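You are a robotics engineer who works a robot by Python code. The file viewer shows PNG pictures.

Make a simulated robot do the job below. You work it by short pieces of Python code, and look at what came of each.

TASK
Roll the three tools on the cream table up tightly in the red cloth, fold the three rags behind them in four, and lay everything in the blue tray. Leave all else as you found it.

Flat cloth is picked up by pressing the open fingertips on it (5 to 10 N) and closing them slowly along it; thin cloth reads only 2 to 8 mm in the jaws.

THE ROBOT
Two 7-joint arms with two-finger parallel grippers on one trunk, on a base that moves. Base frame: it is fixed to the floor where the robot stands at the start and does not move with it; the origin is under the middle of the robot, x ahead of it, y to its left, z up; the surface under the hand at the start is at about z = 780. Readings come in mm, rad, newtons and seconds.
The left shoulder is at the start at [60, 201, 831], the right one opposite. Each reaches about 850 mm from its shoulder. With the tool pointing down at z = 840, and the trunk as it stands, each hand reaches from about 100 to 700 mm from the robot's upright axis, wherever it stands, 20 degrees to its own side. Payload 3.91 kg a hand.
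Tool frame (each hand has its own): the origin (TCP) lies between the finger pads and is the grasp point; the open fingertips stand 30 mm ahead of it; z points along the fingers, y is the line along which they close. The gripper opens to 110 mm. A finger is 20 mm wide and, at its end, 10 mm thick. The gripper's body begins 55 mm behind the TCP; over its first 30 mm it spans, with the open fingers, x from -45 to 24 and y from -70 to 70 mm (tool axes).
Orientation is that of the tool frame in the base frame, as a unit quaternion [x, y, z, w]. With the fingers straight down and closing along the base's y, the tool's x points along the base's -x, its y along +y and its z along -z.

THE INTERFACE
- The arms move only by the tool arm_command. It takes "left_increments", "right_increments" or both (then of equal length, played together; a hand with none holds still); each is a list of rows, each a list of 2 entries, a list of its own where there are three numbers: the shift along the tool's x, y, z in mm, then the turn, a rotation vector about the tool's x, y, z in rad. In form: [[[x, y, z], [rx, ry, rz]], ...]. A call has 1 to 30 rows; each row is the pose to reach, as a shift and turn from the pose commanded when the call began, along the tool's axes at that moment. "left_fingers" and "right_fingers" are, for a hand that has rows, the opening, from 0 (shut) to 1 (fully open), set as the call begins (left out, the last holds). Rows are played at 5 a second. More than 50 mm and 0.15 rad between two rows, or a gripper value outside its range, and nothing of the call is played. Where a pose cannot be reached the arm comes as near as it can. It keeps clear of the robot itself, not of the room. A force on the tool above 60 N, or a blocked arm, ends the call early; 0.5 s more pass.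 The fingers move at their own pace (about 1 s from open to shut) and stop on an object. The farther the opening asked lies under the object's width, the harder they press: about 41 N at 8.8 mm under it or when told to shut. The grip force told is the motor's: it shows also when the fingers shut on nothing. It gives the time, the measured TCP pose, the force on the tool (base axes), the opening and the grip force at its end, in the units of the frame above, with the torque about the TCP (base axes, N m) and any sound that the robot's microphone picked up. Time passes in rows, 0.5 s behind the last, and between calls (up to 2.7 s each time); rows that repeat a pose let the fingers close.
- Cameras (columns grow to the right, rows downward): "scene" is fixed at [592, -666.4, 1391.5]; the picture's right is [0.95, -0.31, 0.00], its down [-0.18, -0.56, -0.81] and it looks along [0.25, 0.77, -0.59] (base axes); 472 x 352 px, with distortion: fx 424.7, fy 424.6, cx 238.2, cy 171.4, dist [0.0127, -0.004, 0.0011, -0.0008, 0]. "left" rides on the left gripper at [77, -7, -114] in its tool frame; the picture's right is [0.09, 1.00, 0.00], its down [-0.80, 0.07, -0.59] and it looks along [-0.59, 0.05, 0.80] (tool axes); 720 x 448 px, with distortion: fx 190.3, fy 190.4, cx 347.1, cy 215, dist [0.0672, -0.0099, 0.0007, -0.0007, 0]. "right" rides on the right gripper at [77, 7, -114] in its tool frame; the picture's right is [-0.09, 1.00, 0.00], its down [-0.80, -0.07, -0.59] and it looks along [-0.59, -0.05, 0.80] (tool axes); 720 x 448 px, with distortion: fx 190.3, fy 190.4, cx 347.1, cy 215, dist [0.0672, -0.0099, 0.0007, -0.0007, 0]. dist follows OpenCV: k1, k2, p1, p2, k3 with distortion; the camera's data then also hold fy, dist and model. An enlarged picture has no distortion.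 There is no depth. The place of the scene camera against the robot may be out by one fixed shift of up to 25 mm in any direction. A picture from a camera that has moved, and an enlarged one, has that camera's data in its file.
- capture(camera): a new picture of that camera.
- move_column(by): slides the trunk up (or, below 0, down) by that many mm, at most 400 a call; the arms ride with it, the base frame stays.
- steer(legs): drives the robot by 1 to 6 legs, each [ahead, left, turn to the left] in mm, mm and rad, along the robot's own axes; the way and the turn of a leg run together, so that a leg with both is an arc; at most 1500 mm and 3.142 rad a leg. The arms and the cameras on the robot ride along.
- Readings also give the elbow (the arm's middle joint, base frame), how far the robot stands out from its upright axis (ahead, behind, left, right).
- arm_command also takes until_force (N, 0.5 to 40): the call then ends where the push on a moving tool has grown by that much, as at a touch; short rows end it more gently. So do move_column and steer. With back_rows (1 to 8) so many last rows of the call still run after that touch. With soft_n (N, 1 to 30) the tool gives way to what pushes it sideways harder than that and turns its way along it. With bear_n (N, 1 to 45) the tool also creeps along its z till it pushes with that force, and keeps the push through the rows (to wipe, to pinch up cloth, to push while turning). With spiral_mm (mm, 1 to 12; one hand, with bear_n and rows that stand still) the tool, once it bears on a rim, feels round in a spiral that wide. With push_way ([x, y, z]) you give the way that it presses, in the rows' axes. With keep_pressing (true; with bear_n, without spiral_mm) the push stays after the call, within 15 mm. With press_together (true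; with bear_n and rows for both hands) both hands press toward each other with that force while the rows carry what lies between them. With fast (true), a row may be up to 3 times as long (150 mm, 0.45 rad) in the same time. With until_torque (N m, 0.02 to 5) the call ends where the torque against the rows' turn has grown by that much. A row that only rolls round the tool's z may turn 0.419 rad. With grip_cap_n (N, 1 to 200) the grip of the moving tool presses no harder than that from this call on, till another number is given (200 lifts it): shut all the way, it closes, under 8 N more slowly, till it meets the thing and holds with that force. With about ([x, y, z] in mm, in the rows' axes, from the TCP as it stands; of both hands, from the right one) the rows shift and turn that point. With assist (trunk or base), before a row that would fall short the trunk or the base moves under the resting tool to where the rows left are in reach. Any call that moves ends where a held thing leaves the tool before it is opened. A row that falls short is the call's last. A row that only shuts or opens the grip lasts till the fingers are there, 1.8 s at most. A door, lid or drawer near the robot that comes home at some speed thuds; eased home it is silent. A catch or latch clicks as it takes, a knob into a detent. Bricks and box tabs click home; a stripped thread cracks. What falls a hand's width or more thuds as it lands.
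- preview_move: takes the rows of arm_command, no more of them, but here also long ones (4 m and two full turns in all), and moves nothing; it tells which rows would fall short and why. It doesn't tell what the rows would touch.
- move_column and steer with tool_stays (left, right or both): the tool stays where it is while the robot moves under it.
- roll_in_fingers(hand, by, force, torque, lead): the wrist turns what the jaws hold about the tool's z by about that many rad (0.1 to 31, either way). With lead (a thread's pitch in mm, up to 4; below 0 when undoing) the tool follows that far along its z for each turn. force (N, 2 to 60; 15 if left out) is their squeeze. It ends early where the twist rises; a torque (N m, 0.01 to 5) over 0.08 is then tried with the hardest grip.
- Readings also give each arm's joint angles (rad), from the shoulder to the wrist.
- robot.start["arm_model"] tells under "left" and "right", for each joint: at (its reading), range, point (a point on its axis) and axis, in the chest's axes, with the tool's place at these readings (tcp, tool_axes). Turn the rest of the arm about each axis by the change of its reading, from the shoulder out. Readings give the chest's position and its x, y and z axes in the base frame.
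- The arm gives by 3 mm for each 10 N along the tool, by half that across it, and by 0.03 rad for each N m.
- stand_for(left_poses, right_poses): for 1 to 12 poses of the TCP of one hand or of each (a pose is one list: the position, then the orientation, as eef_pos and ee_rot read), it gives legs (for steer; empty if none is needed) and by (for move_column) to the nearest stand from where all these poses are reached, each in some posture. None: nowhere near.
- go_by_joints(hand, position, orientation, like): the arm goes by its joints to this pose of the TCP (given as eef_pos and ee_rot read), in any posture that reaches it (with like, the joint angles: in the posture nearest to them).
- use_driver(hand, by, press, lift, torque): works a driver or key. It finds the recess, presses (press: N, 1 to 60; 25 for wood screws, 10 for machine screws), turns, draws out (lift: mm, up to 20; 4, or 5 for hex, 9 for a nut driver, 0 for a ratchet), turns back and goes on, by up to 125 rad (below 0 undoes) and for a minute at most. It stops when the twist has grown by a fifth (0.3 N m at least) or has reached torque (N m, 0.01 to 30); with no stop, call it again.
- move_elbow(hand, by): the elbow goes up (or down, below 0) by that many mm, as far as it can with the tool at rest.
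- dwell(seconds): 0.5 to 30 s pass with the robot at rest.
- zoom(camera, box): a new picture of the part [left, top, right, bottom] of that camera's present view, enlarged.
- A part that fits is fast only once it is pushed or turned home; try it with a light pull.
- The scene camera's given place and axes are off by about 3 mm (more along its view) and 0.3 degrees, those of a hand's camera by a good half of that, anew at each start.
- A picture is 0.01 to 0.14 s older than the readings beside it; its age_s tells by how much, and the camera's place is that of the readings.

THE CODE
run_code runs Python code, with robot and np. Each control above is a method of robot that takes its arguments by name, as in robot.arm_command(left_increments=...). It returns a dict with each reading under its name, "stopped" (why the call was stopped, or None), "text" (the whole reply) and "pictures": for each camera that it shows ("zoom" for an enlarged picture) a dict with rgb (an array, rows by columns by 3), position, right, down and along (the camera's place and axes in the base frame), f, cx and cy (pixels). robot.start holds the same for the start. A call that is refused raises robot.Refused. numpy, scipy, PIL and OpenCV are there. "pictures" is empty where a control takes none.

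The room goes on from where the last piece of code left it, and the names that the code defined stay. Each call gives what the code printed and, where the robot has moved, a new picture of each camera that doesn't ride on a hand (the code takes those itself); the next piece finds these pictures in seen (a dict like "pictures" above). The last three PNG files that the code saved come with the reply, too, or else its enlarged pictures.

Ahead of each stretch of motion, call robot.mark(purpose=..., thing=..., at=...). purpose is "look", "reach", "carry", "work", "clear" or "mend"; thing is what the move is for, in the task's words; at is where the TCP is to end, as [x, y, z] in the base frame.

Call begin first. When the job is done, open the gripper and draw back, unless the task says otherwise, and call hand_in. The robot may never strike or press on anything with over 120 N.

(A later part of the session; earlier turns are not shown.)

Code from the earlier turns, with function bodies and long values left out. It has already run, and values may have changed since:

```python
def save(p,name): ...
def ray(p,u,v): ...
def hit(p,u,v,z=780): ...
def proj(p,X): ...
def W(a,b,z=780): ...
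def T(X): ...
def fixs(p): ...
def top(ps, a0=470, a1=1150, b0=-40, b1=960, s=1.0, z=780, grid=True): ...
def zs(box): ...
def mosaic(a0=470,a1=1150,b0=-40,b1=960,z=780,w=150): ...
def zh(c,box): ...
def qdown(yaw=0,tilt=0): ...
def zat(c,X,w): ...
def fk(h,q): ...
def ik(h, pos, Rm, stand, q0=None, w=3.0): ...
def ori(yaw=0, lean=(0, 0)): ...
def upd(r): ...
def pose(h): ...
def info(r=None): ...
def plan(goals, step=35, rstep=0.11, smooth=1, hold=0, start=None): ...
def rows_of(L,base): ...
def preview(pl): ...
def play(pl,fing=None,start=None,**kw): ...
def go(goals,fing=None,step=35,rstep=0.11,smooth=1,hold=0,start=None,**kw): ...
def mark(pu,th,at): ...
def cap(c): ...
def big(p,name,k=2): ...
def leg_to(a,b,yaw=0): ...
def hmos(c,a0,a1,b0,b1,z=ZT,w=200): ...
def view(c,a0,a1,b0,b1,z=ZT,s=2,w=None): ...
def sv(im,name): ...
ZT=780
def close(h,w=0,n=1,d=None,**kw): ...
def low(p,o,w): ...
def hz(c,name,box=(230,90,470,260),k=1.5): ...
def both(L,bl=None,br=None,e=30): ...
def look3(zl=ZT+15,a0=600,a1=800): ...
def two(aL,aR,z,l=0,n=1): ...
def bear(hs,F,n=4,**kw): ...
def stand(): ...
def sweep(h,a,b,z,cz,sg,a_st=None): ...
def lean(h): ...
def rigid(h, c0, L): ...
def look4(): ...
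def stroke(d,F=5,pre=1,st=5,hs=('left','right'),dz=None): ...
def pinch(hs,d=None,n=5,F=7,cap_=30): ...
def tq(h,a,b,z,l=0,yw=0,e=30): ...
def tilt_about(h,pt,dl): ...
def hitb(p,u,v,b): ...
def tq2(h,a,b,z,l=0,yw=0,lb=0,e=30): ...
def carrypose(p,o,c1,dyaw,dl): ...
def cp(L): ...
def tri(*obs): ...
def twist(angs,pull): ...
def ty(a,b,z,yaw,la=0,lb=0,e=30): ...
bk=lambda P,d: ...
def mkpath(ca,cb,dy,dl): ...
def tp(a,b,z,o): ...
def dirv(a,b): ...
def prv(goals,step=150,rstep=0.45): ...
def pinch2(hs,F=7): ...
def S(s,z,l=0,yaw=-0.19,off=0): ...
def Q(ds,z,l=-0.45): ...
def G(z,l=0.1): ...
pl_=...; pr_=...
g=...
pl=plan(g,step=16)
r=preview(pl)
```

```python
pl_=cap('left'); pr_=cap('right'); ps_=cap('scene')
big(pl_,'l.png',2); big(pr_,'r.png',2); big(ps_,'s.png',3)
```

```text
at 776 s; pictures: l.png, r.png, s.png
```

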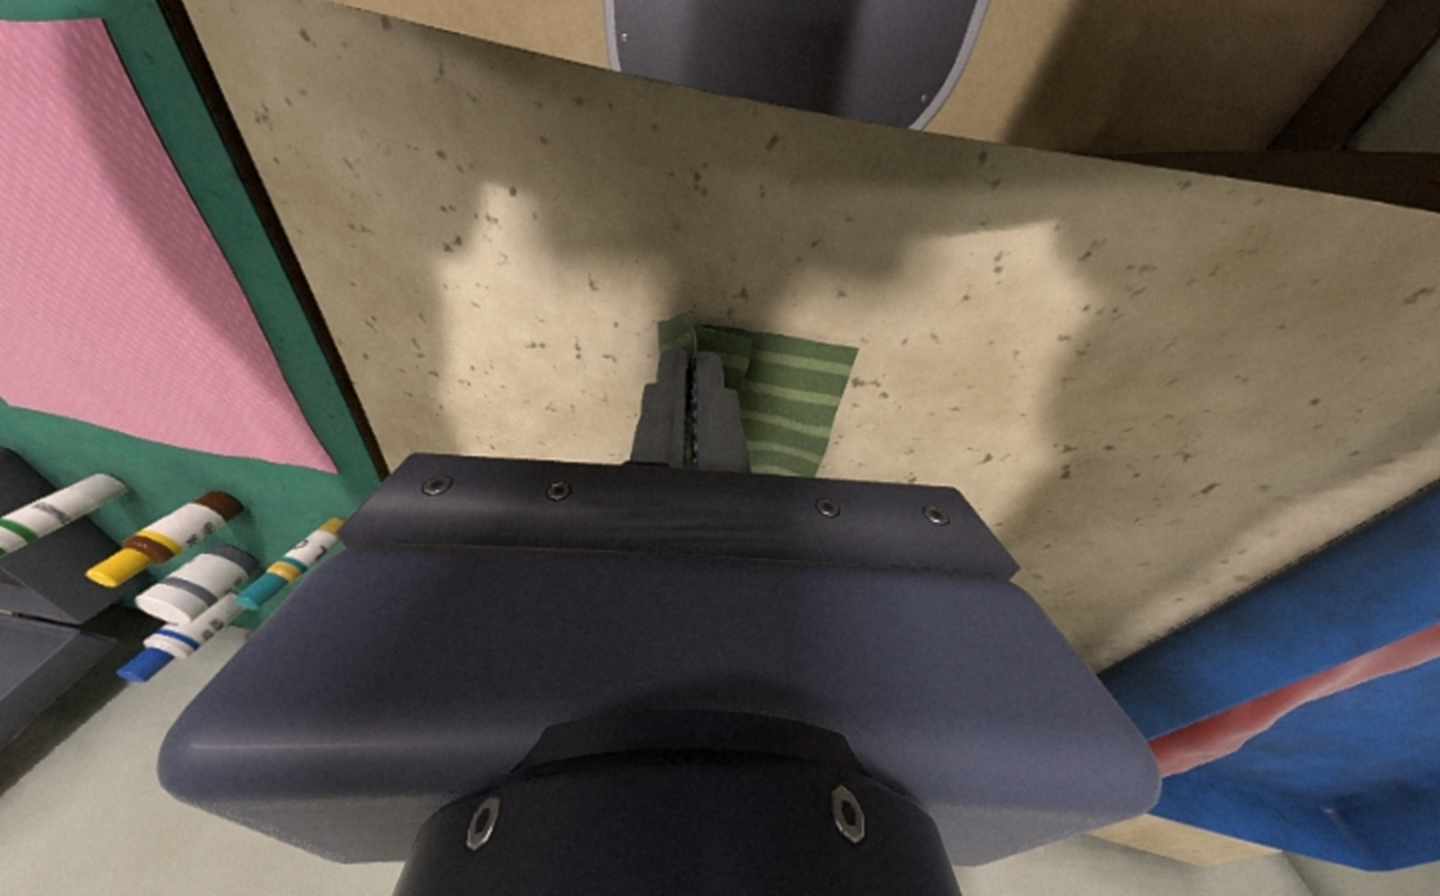

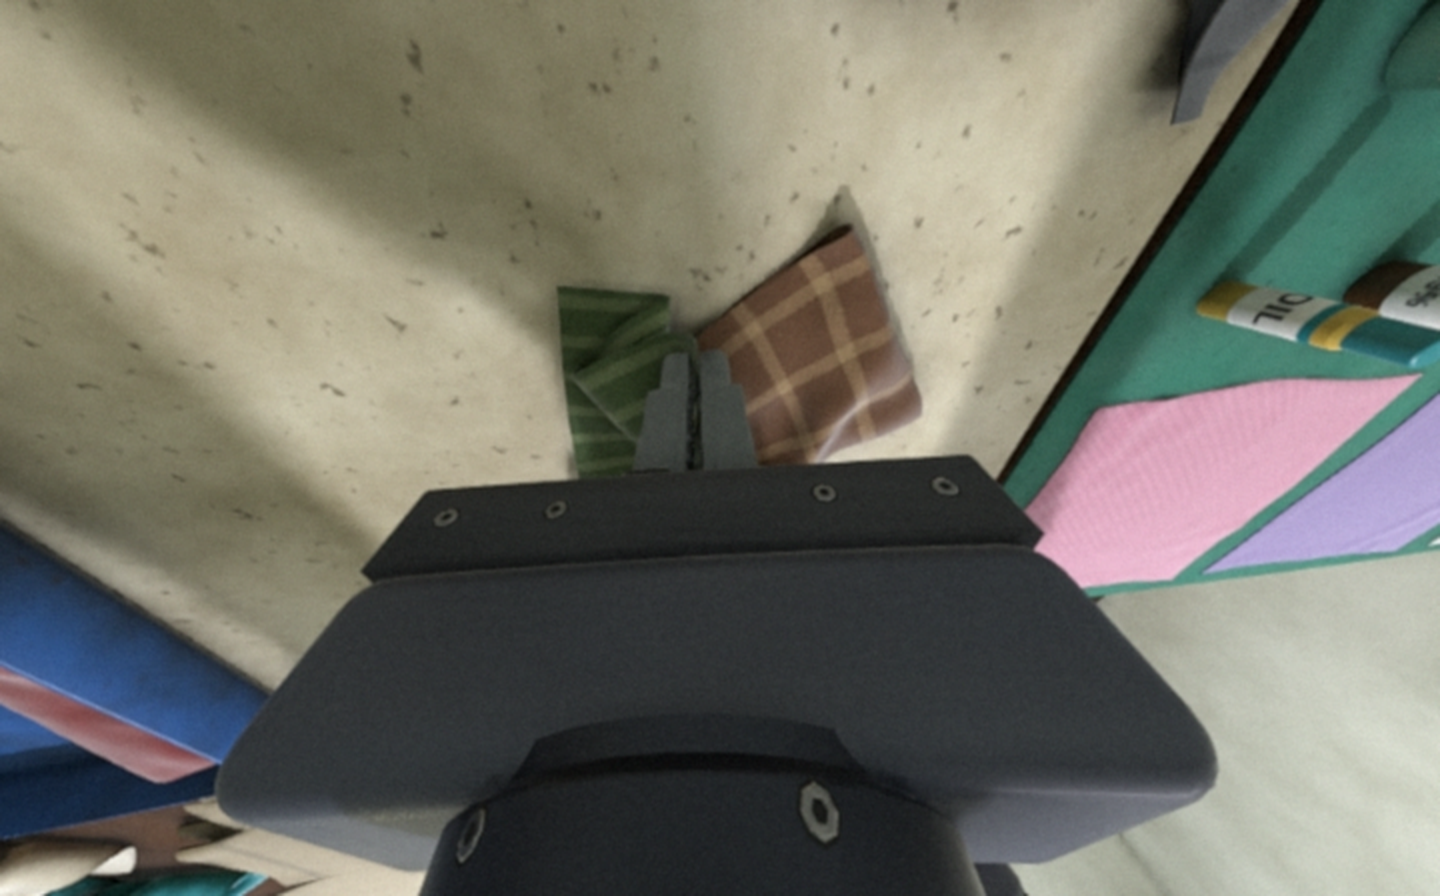

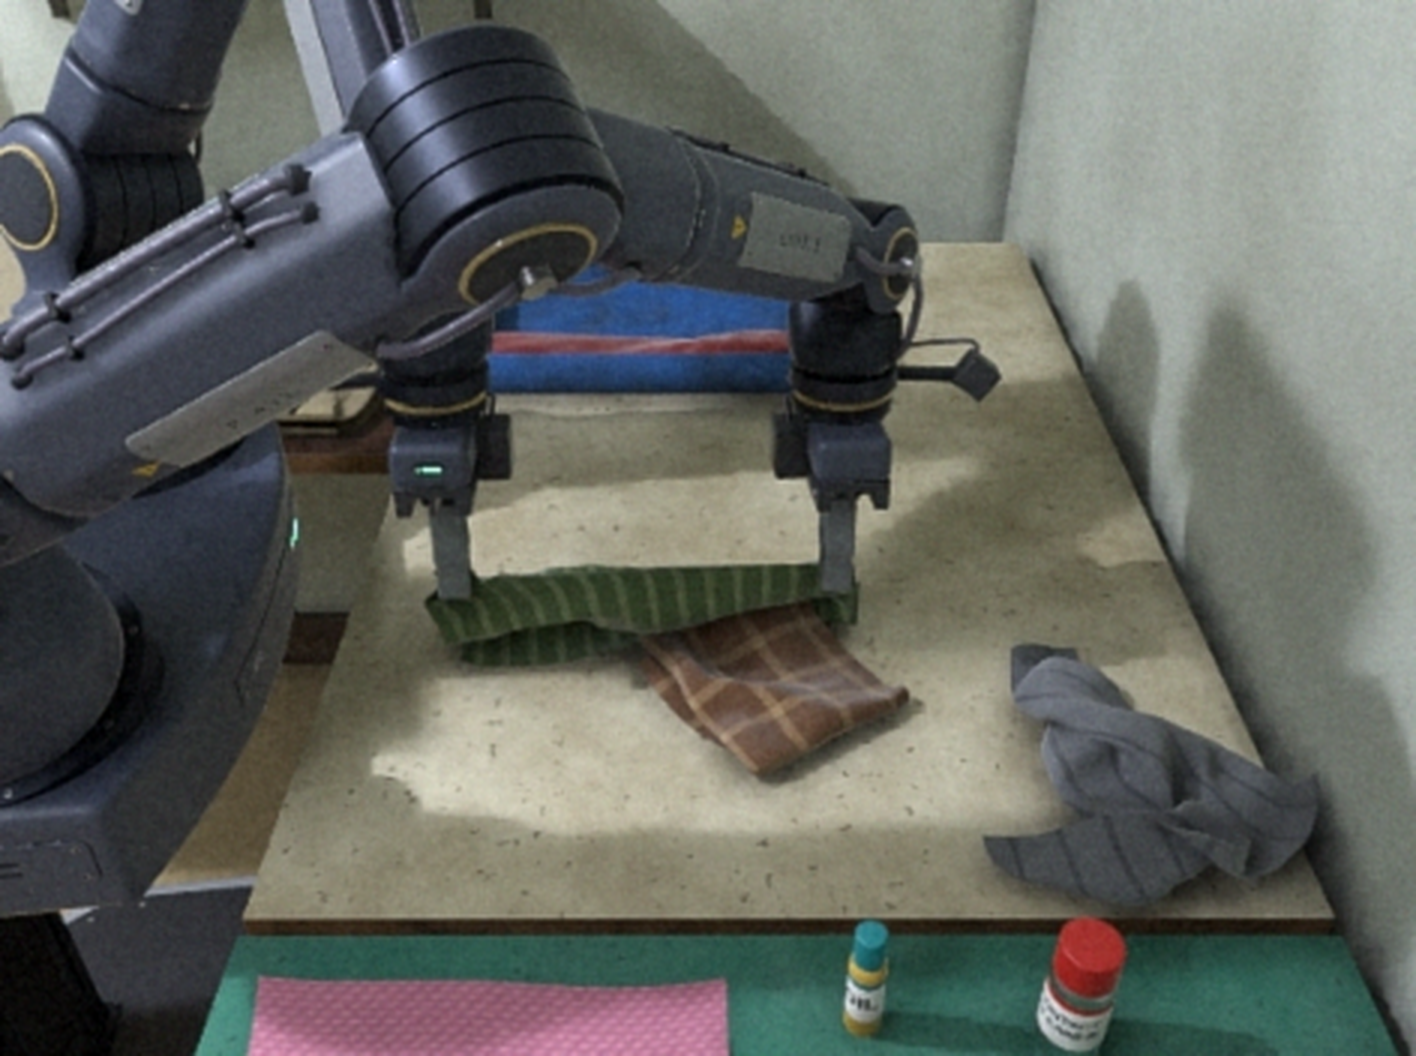

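```python
p1=zh('left',[300,140,450,240]); p2=zh('right',[260,110,410,240]); p3=zs([138,175,228,245])
big(p1,'l.png',2); big(p2,'r.png',2); big(p3,'s.png',2)
```

```text
at 776 s; pictures: l.png, r.png, s.png
```

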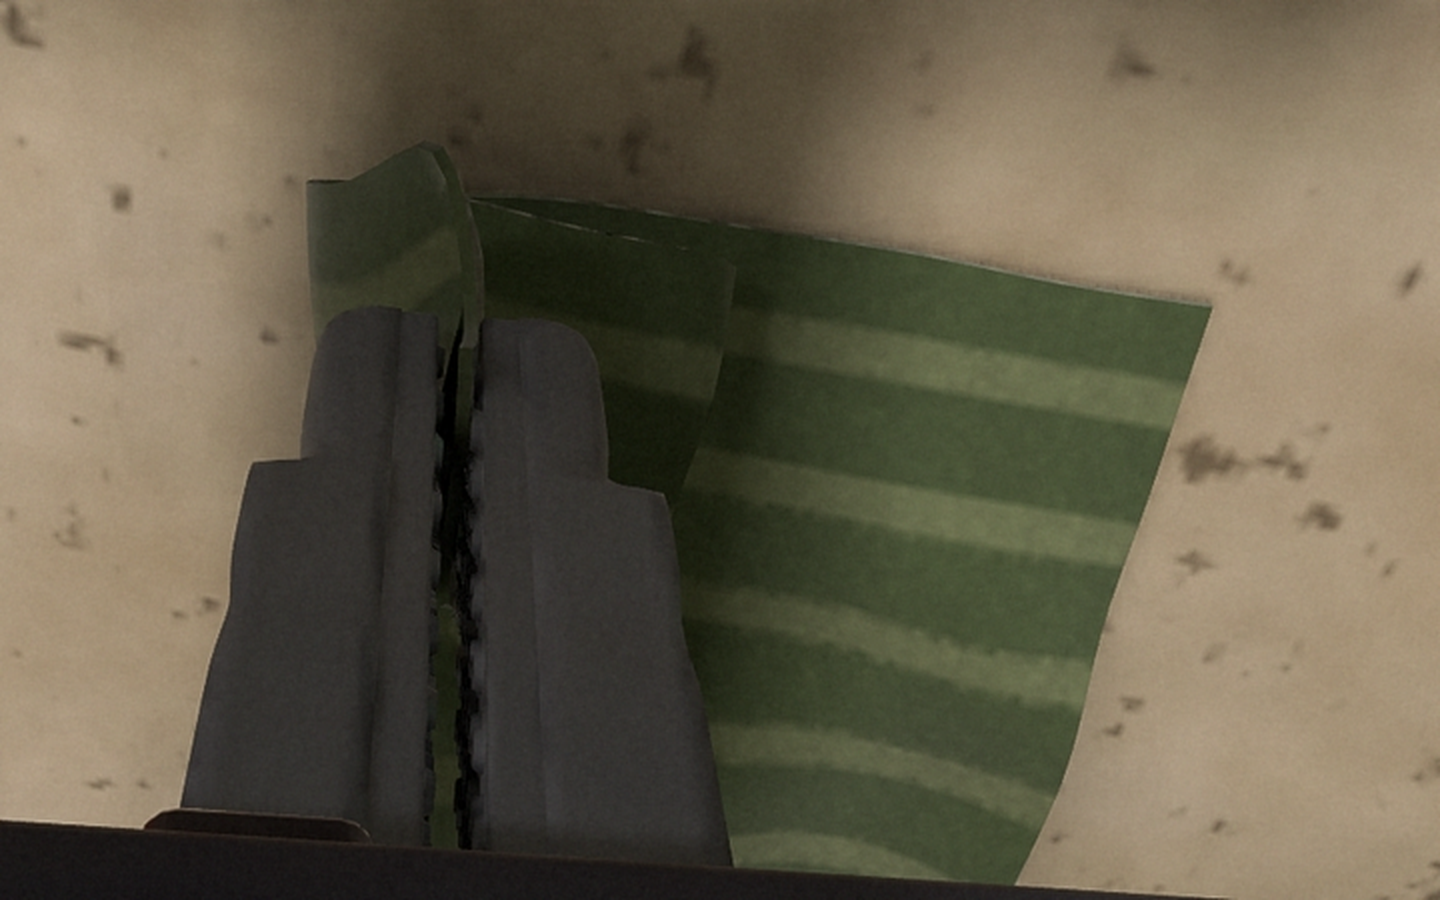

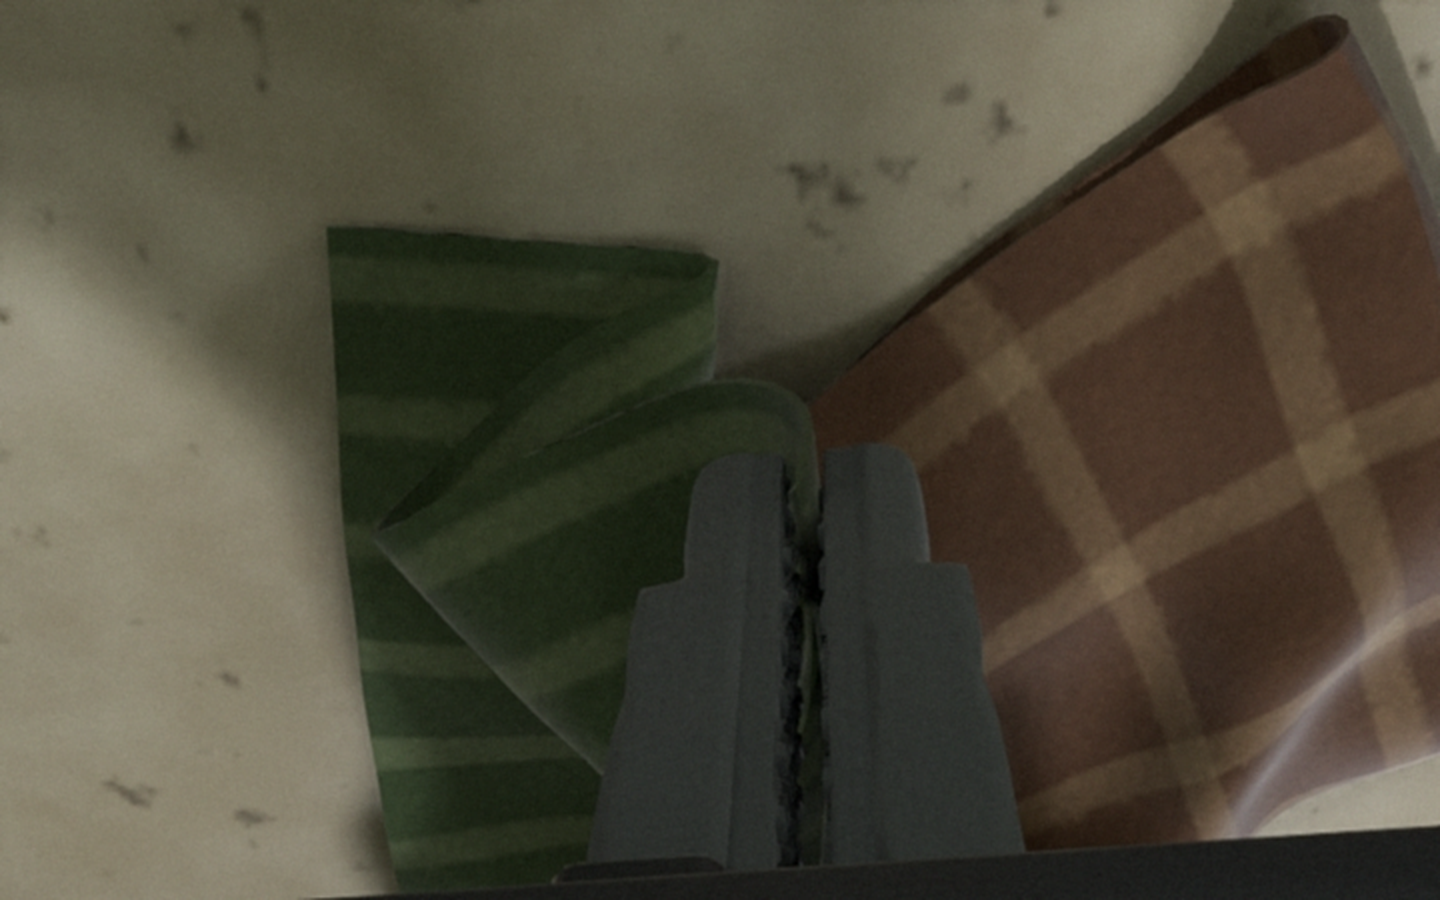

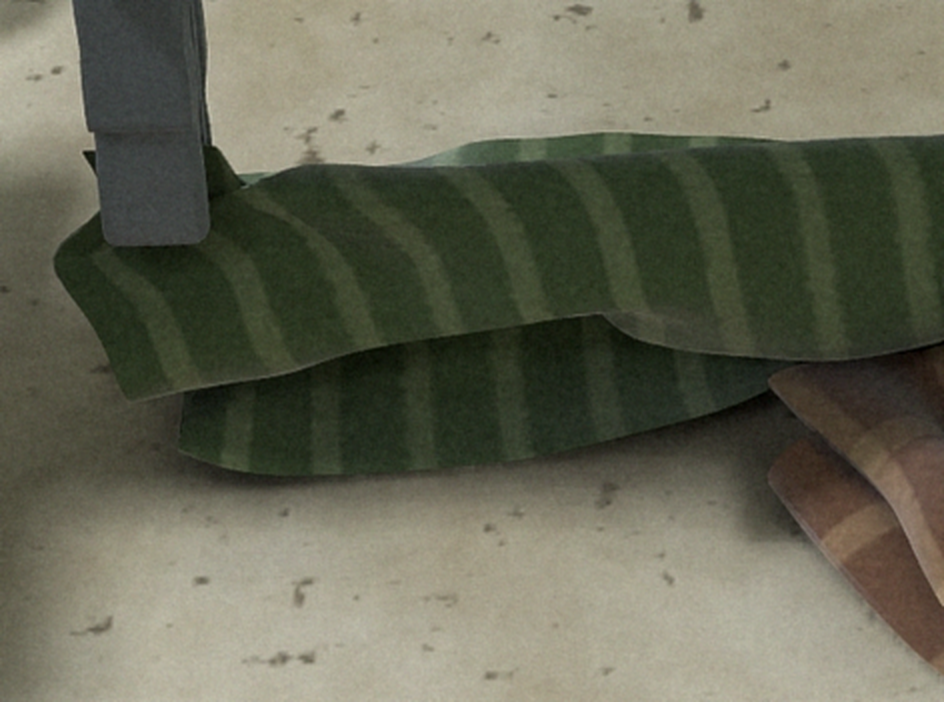

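```python
mark('mend','green rag',W(573,140,ZT+135))
g={'left':[ty(573,190,105,0.08,0,0.0),ty(573,145,112,0.08,0,0.15)],'right':[ty(832,205,95,3.22,0,0.0),ty(832,160,102,3.22,0,0.15)]}
pl=plan(g,step=18); r=preview(pl); print('every row' in r['text'])
if 'every row' in r['text']: play(pl)
info()
p1=zh('left',[280,120,480,250]); p2=zh('right',[230,100,430,240]); p3=zs([135,130,315,265])
big(p1,'l.png',1); big(p2,'r.png',1); big(p3,'s.png',2)
```

```text
preview: every row is in reach
True
["left joints allow a turn about the tool's z of: [4.887, -2.269]", "right joints allow a turn about the tool's z of: [5.934, -0.524]", 'stops so far: 1']
t=778.1 stop=None
 left: [572.5 139.2 921.9] z[ 0.    0.15 -0.99] x[-1.   -0.08 -0.01] F[ 1.7 -0.1 -0.4] w=2.3 g=25.2 q=[-0.92  0.81  0.09  1.79 -0.41  1.01  1.25]
 right: [832.8 154.5 911. ] z[-0.    0.15 -0.99] x[1.   0.08 0.01] F[-1.   2.   1.6] w=3.1 g=25.0 q=[ 0.15  0.85  0.51  1.42 -0.67  1.08 -2.53]
at 778 s; pictures: scene, l.png, r.png, s.png
```

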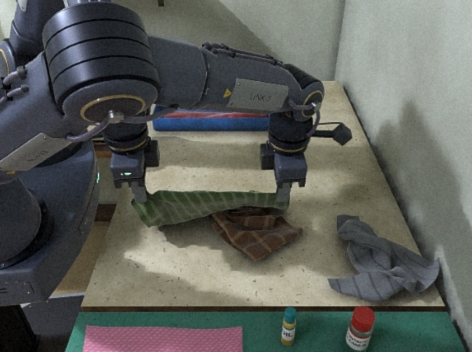

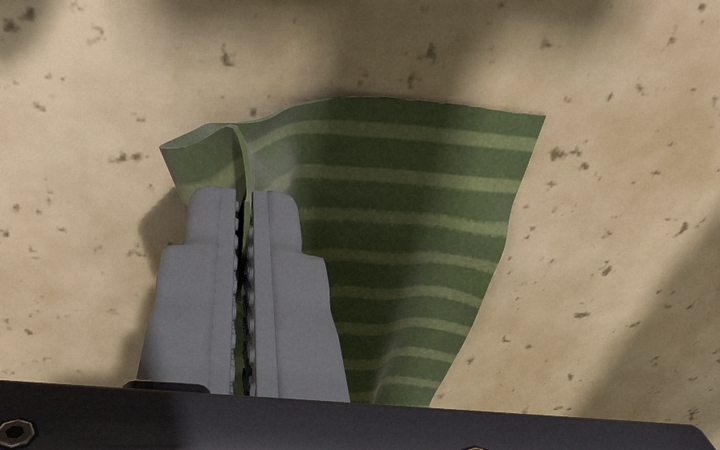

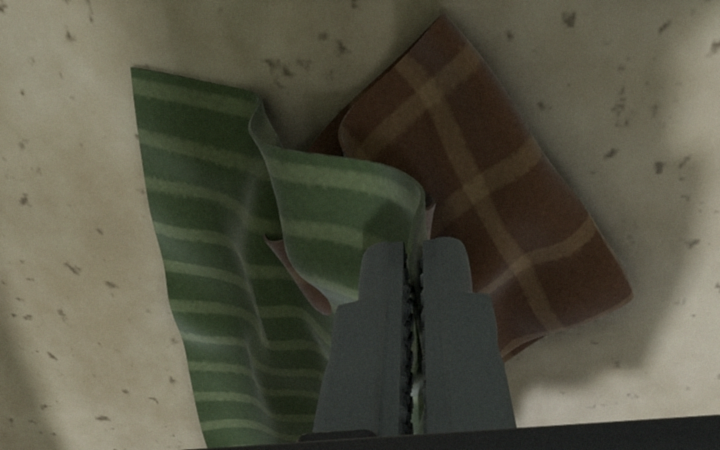

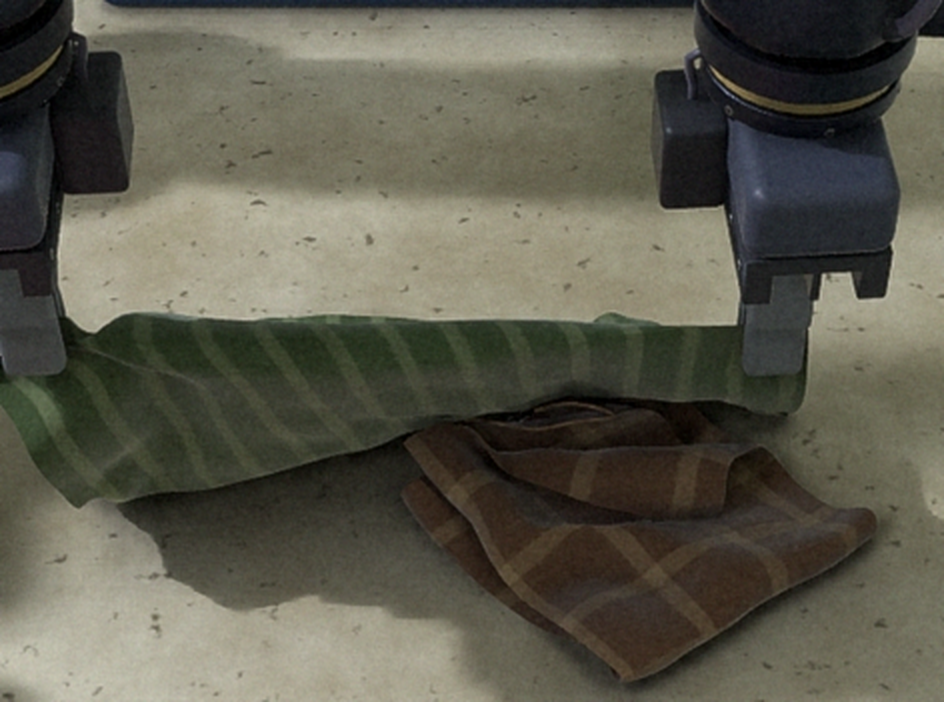

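```python
p1=zh('left',[300,130,450,240]); p2=zh('right',[255,100,415,240]); p3=zs([120,170,220,245]); p4=zs([205,180,310,260])
big(p2,'r.png',2); big(p3,'l.png',2); big(p4,'s.png',2)
```

```text
at 778 s; pictures: r.png, l.png, s.png
```

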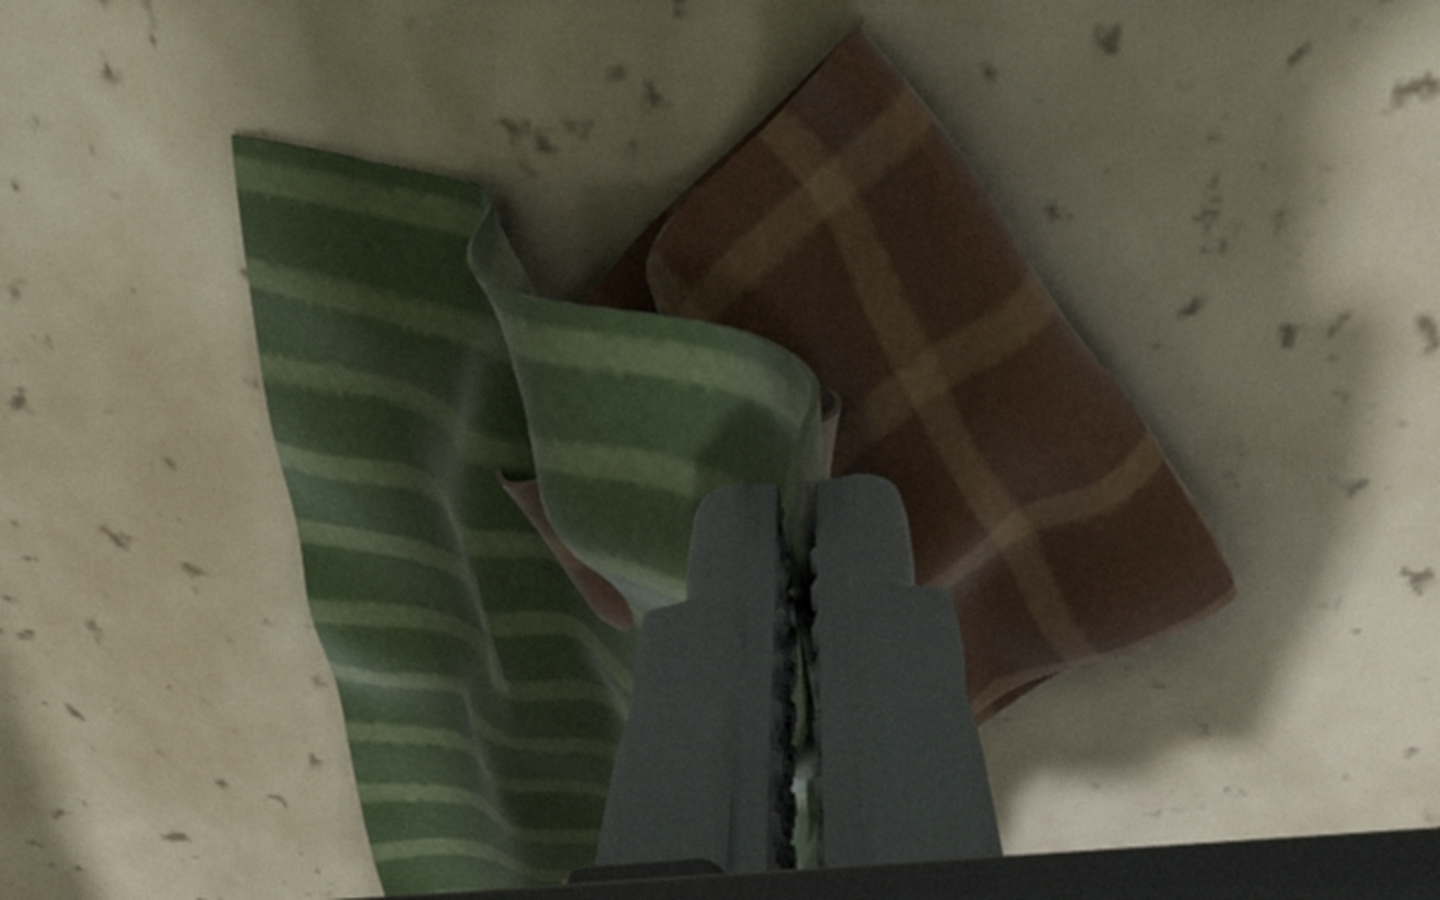

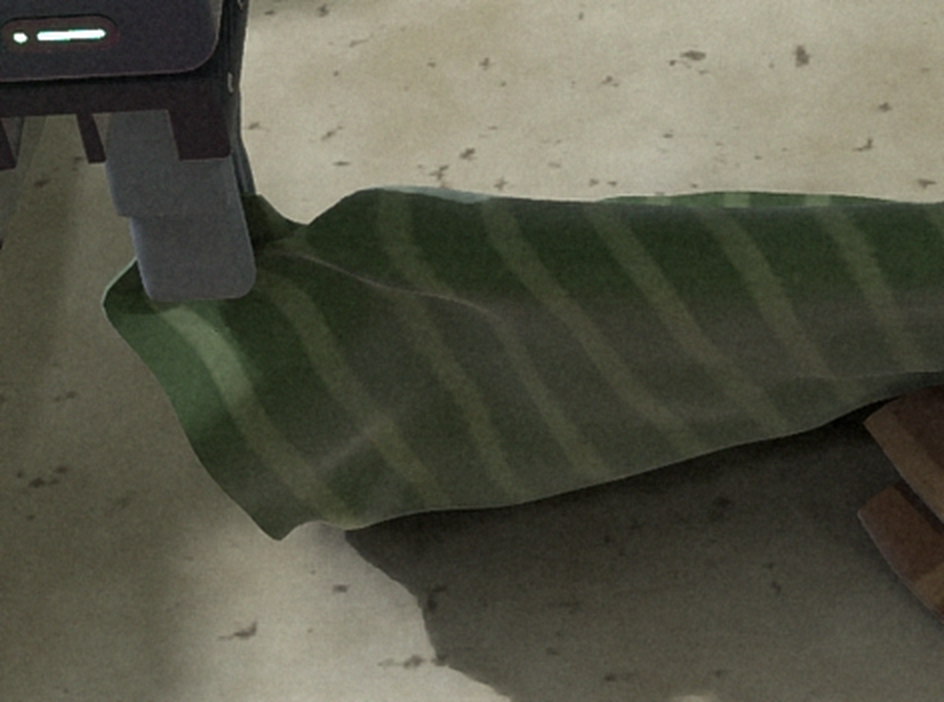

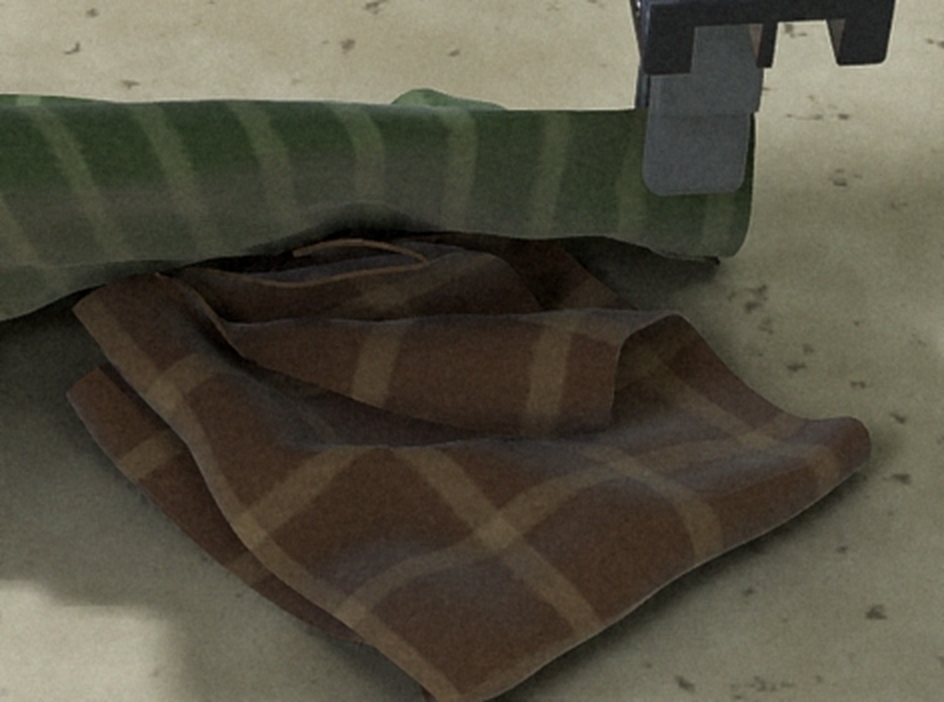

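```python
big(p1,'l.png',2)
print(T(hit(p2,233/2,135/2,782)),T(hit(p2,490/2,195/2,784)))
```

```text
[861.77118613 283.48149172 782.        ] [852.75323095 232.47544536 784.        ]
at 778 s; pictures: l.png
```

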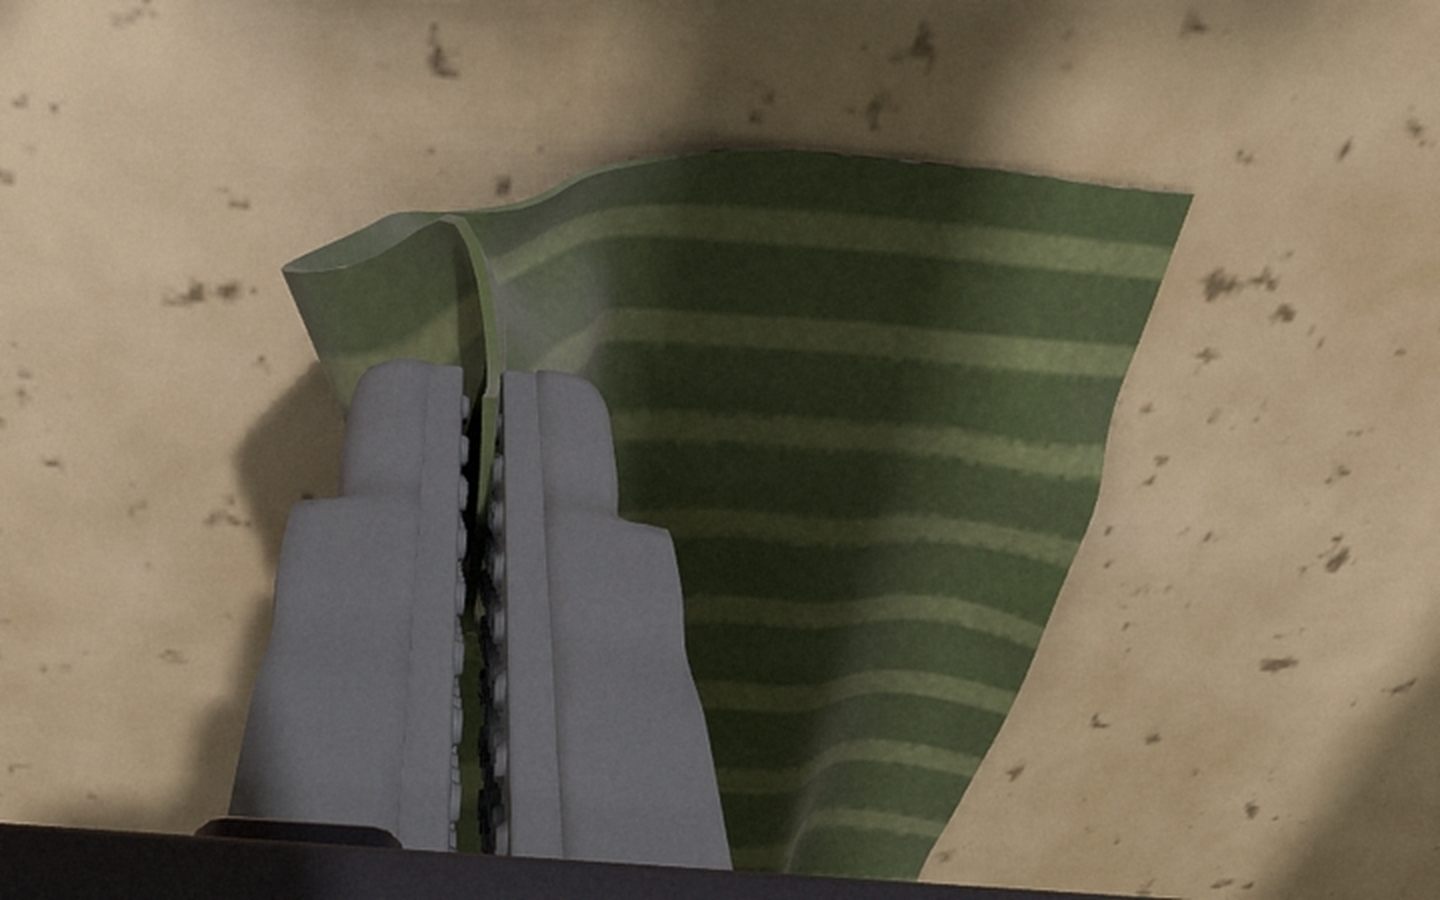

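```python
for uv in [(1192,195),(730,150),(600,172),(1095,510),(920,878)]: print(T(hit(p1,uv[0]/2,uv[1]/2,782)).round())
mark('work','green rag',W(578,110,ZT+105))
g={'left':[ty(578,105,78,0.08,0,0.05)],'right':[ty(837,135,76,3.22,0,0.05)]}
pl=plan(g,step=14); r=preview(pl)
if 'every row' in r['text']: play(pl)
info()
p1=zh('left',[280,120,480,250]); p2=zh('right',[230,100,430,240]); p3=zs([125,140,315,280])
big(p1,'l.png',1); big(p2,'r.png',1); big(p3,'s.png',2)
```

```text
[568. 285. 782.]
[571. 199. 782.]
[577. 178. 782.]
[632. 294. 782.]
[734. 292. 782.]
preview: every row is in reach
["left joints allow a turn about the tool's z of: [4.712, -2.618]", "right joints allow a turn about the tool's z of: [5.585, -0.698]", 'stops so far: 1']
t=779.8 stop=None
 left: [577.8 103.1 887.6] z[-0.    0.05 -1.  ] x[-1.   -0.08 -0.  ] F[ 2.1 -0.1 -0.4] w=2.3 g=24.9 q=[-0.91  0.91  0.1   1.75 -0.4   0.87  1.27]
 right: [837.4 133.3 885.2] z[ 0.    0.05 -1.  ] x[1.   0.07 0.01] F[-0.9  1.8  1.5] w=3.1 g=25.2 q=[ 0.13  0.88  0.44  1.42 -0.74  1.07 -2.5 ]
at 780 s; pictures: scene, l.png, r.png, s.png
```

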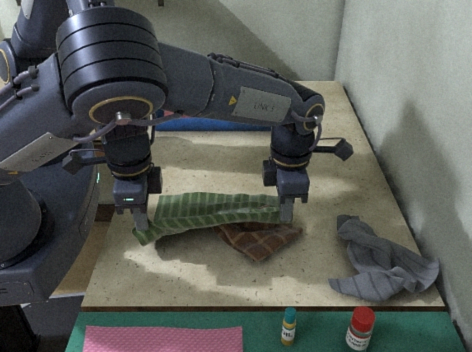

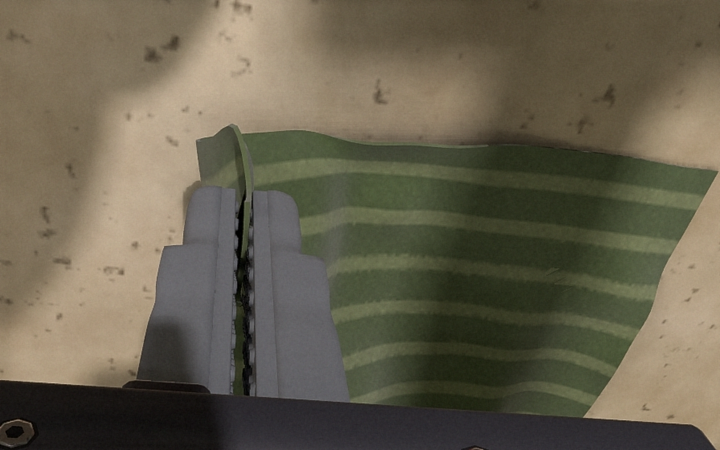

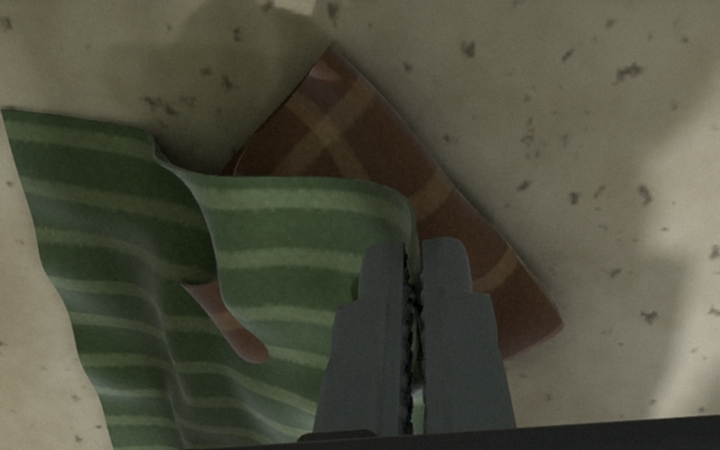

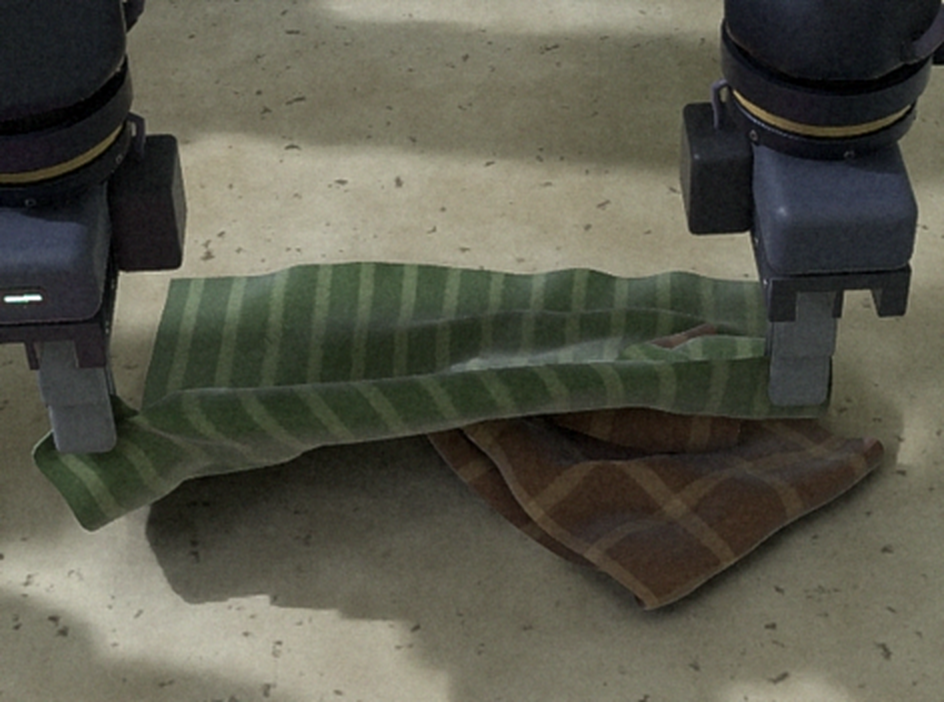

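```python
mark('work','green rag',W(581,215,ZT+90))
g={'left':[ty(579,130,82,0.08,0,-0.25),ty(580,170,76,0.08,0,-0.5),ty(581,210,62,0.08,0,-0.65)],
   'right':[ty(838,150,76,3.22,0,-0.25),ty(839,175,70,3.22,0,-0.5),ty(840,200,58,3.22,0,-0.65)]}
pl=plan(g,step=16,rstep=0.08); r=preview(pl)
if 'every row' in r['text']: play(pl)
info()
p1=zh('left',[250,120,450,250]); p2=zh('right',[250,100,450,240]); p3=zs([125,140,315,280])
big(p1,'l.png',1); big(p2,'r.png',1); big(p3,'s.png',2)
```

```text
preview: every row is in reach
["left joints allow a turn about the tool's z of: [4.363, -3.84]", "right joints allow a turn about the tool's z of: [5.76, -0.698]", 'stops so far: 1']
t=782.8 stop=None
 left: [581.5 229.9 865.7] z[-0.   -0.61 -0.79] x[-1.   -0.06  0.05] F[ 1.3 -0.4 -0.3] w=2.3 g=24.9 q=[ 0.21  0.77  0.58  2.26 -0.35  0.22  0.55]
 right: [839.9 219.5 863.1] z[-0.01 -0.61 -0.79] x[ 1.    0.06 -0.05] F[-1.7 -0.5 -0.2] w=3.1 g=25.6 q=[-0.38  1.33  0.17  0.89 -0.95  1.65 -2.31]
at 783 s; pictures: scene, l.png, r.png, s.png
```

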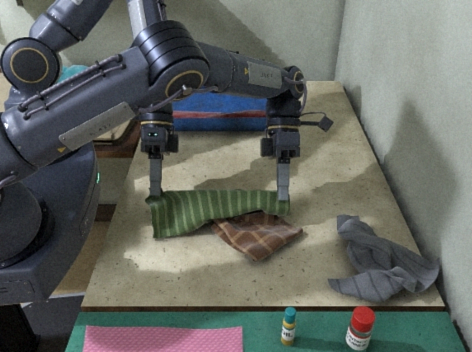

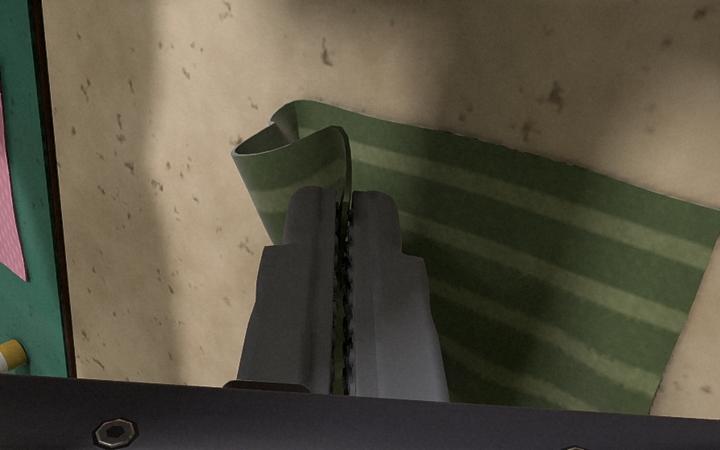

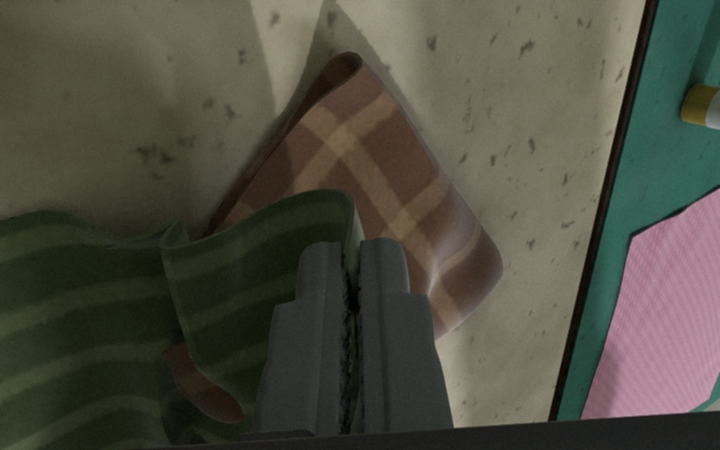

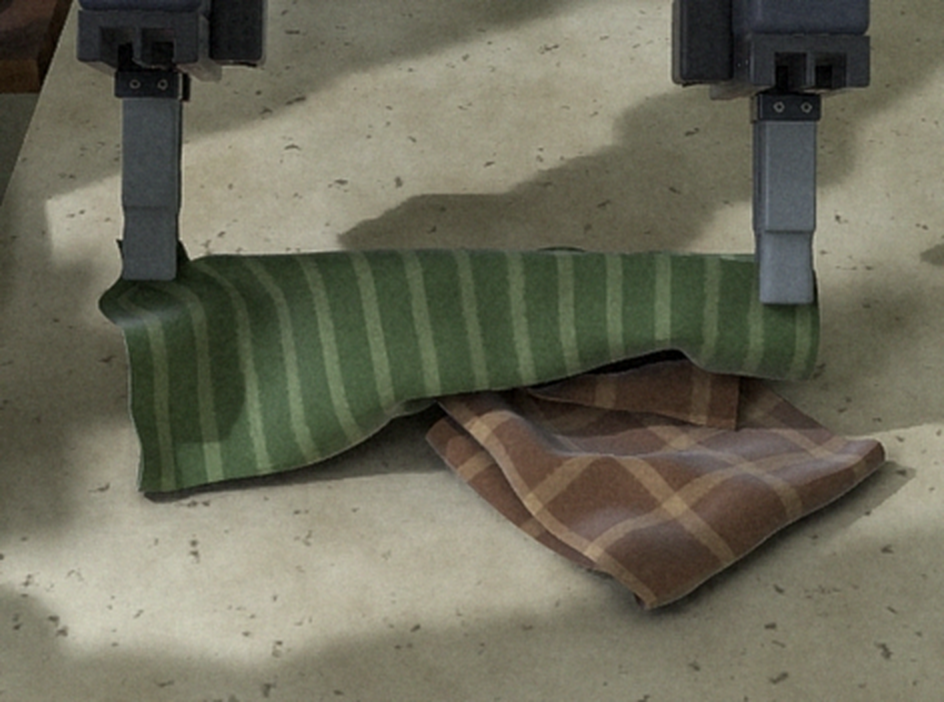

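```python
print(T(hit(p1,719,210,782)).round(), T(hit(p1,650,412,782)).round(), T(hit(p3,143/2,492/2,785)).round())
mark('work','green rag',W(582,290,ZT+40))
g={'left':[ty(582,245,42,0.08,0,-0.65),ty(583,278,16,0.08,0,-0.6)],
   'right':[ty(840,215,40,3.22,0,-0.65),ty(840,236,24,3.22,0,-0.6)]}
pl=plan(g,step=14,rstep=0.08); r=preview(pl)
if 'every row' in r['text']: play(pl)
info()
p1=zh('left',[250,120,450,250]); p2=zh('right',[230,100,450,240]); p3=zs([125,140,315,280])
big(p1,'l.png',1); big(p2,'r.png',1); big(p3,'s.png',2)
```

```text
[563. 279. 782.] [626. 289. 782.] [582. 147. 785.]
preview: every row is in reach
["left joints allow a turn about the tool's z of: [4.189, -4.189]", "right joints allow a turn about the tool's z of: [5.585, -0.698]", 'stops so far: 1']
t=784.9 stop=None
 left: [583.2 294.6 820.7] z[ 0.   -0.56 -0.83] x[-1.   -0.07  0.04] F[ 2.  -0.7  0. ] w=2.3 g=24.7 q=[ 0.38  0.8   0.48  2.27 -0.45  0.22  0.4 ]
 right: [839.2 253.3 828.1] z[ 0.   -0.57 -0.82] x[ 1.    0.07 -0.04] F[-1.8  0.5  0.2] w=3.1 g=25.5 q=[-0.41  1.44  0.19  0.78 -0.94  1.62 -2.29]
at 785 s; pictures: scene, l.png, r.png, s.png
```

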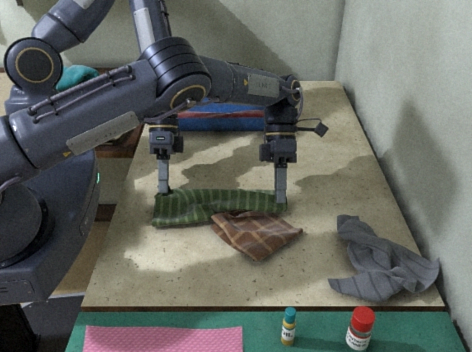

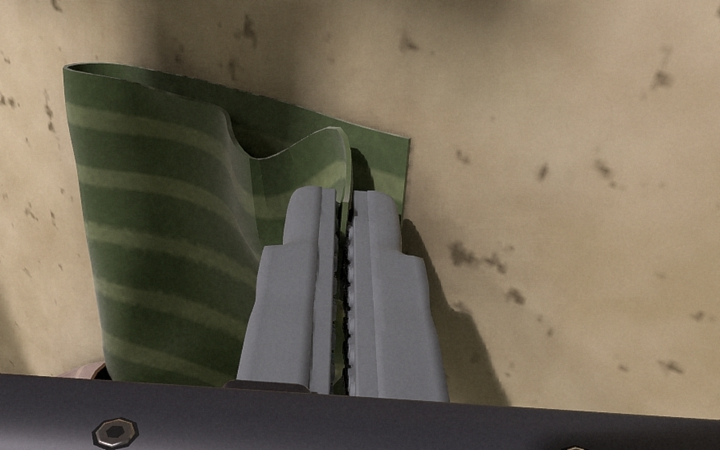

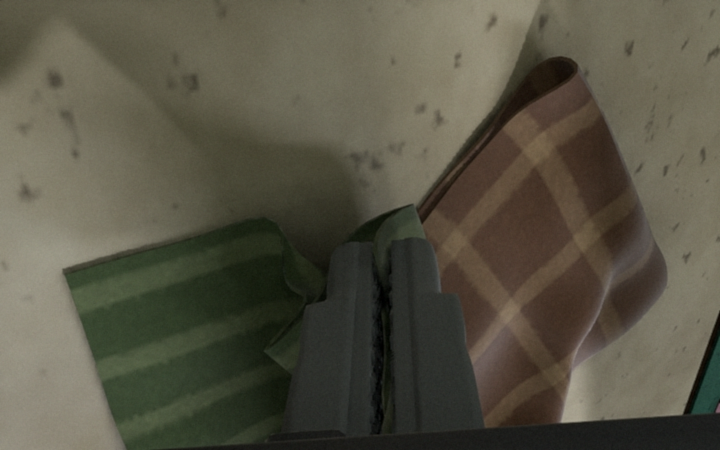

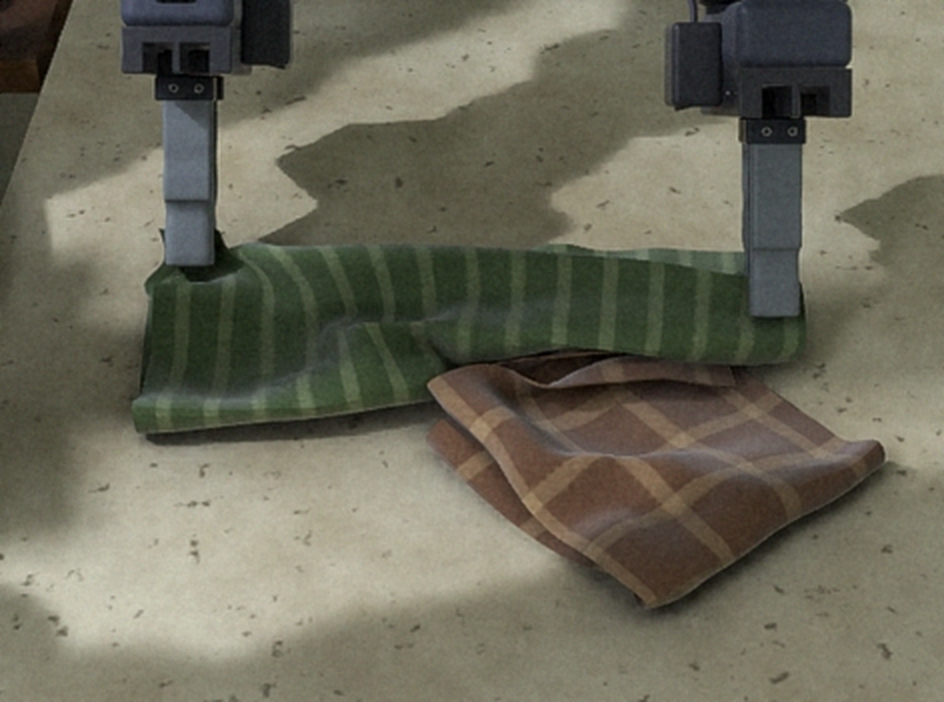

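```python
p2=zh('right',[295,150,385,240]); p3=zs([235,180,305,235])
big(p2,'r.png',2); big(p3,'s.png',2)
print(T(hit(p1,410,138,782)).round(), T(hit(p1,66,68,786)).round())
```

```text
[562. 281. 782.] [581. 159. 786.]
at 785 s; pictures: r.png, s.png
```

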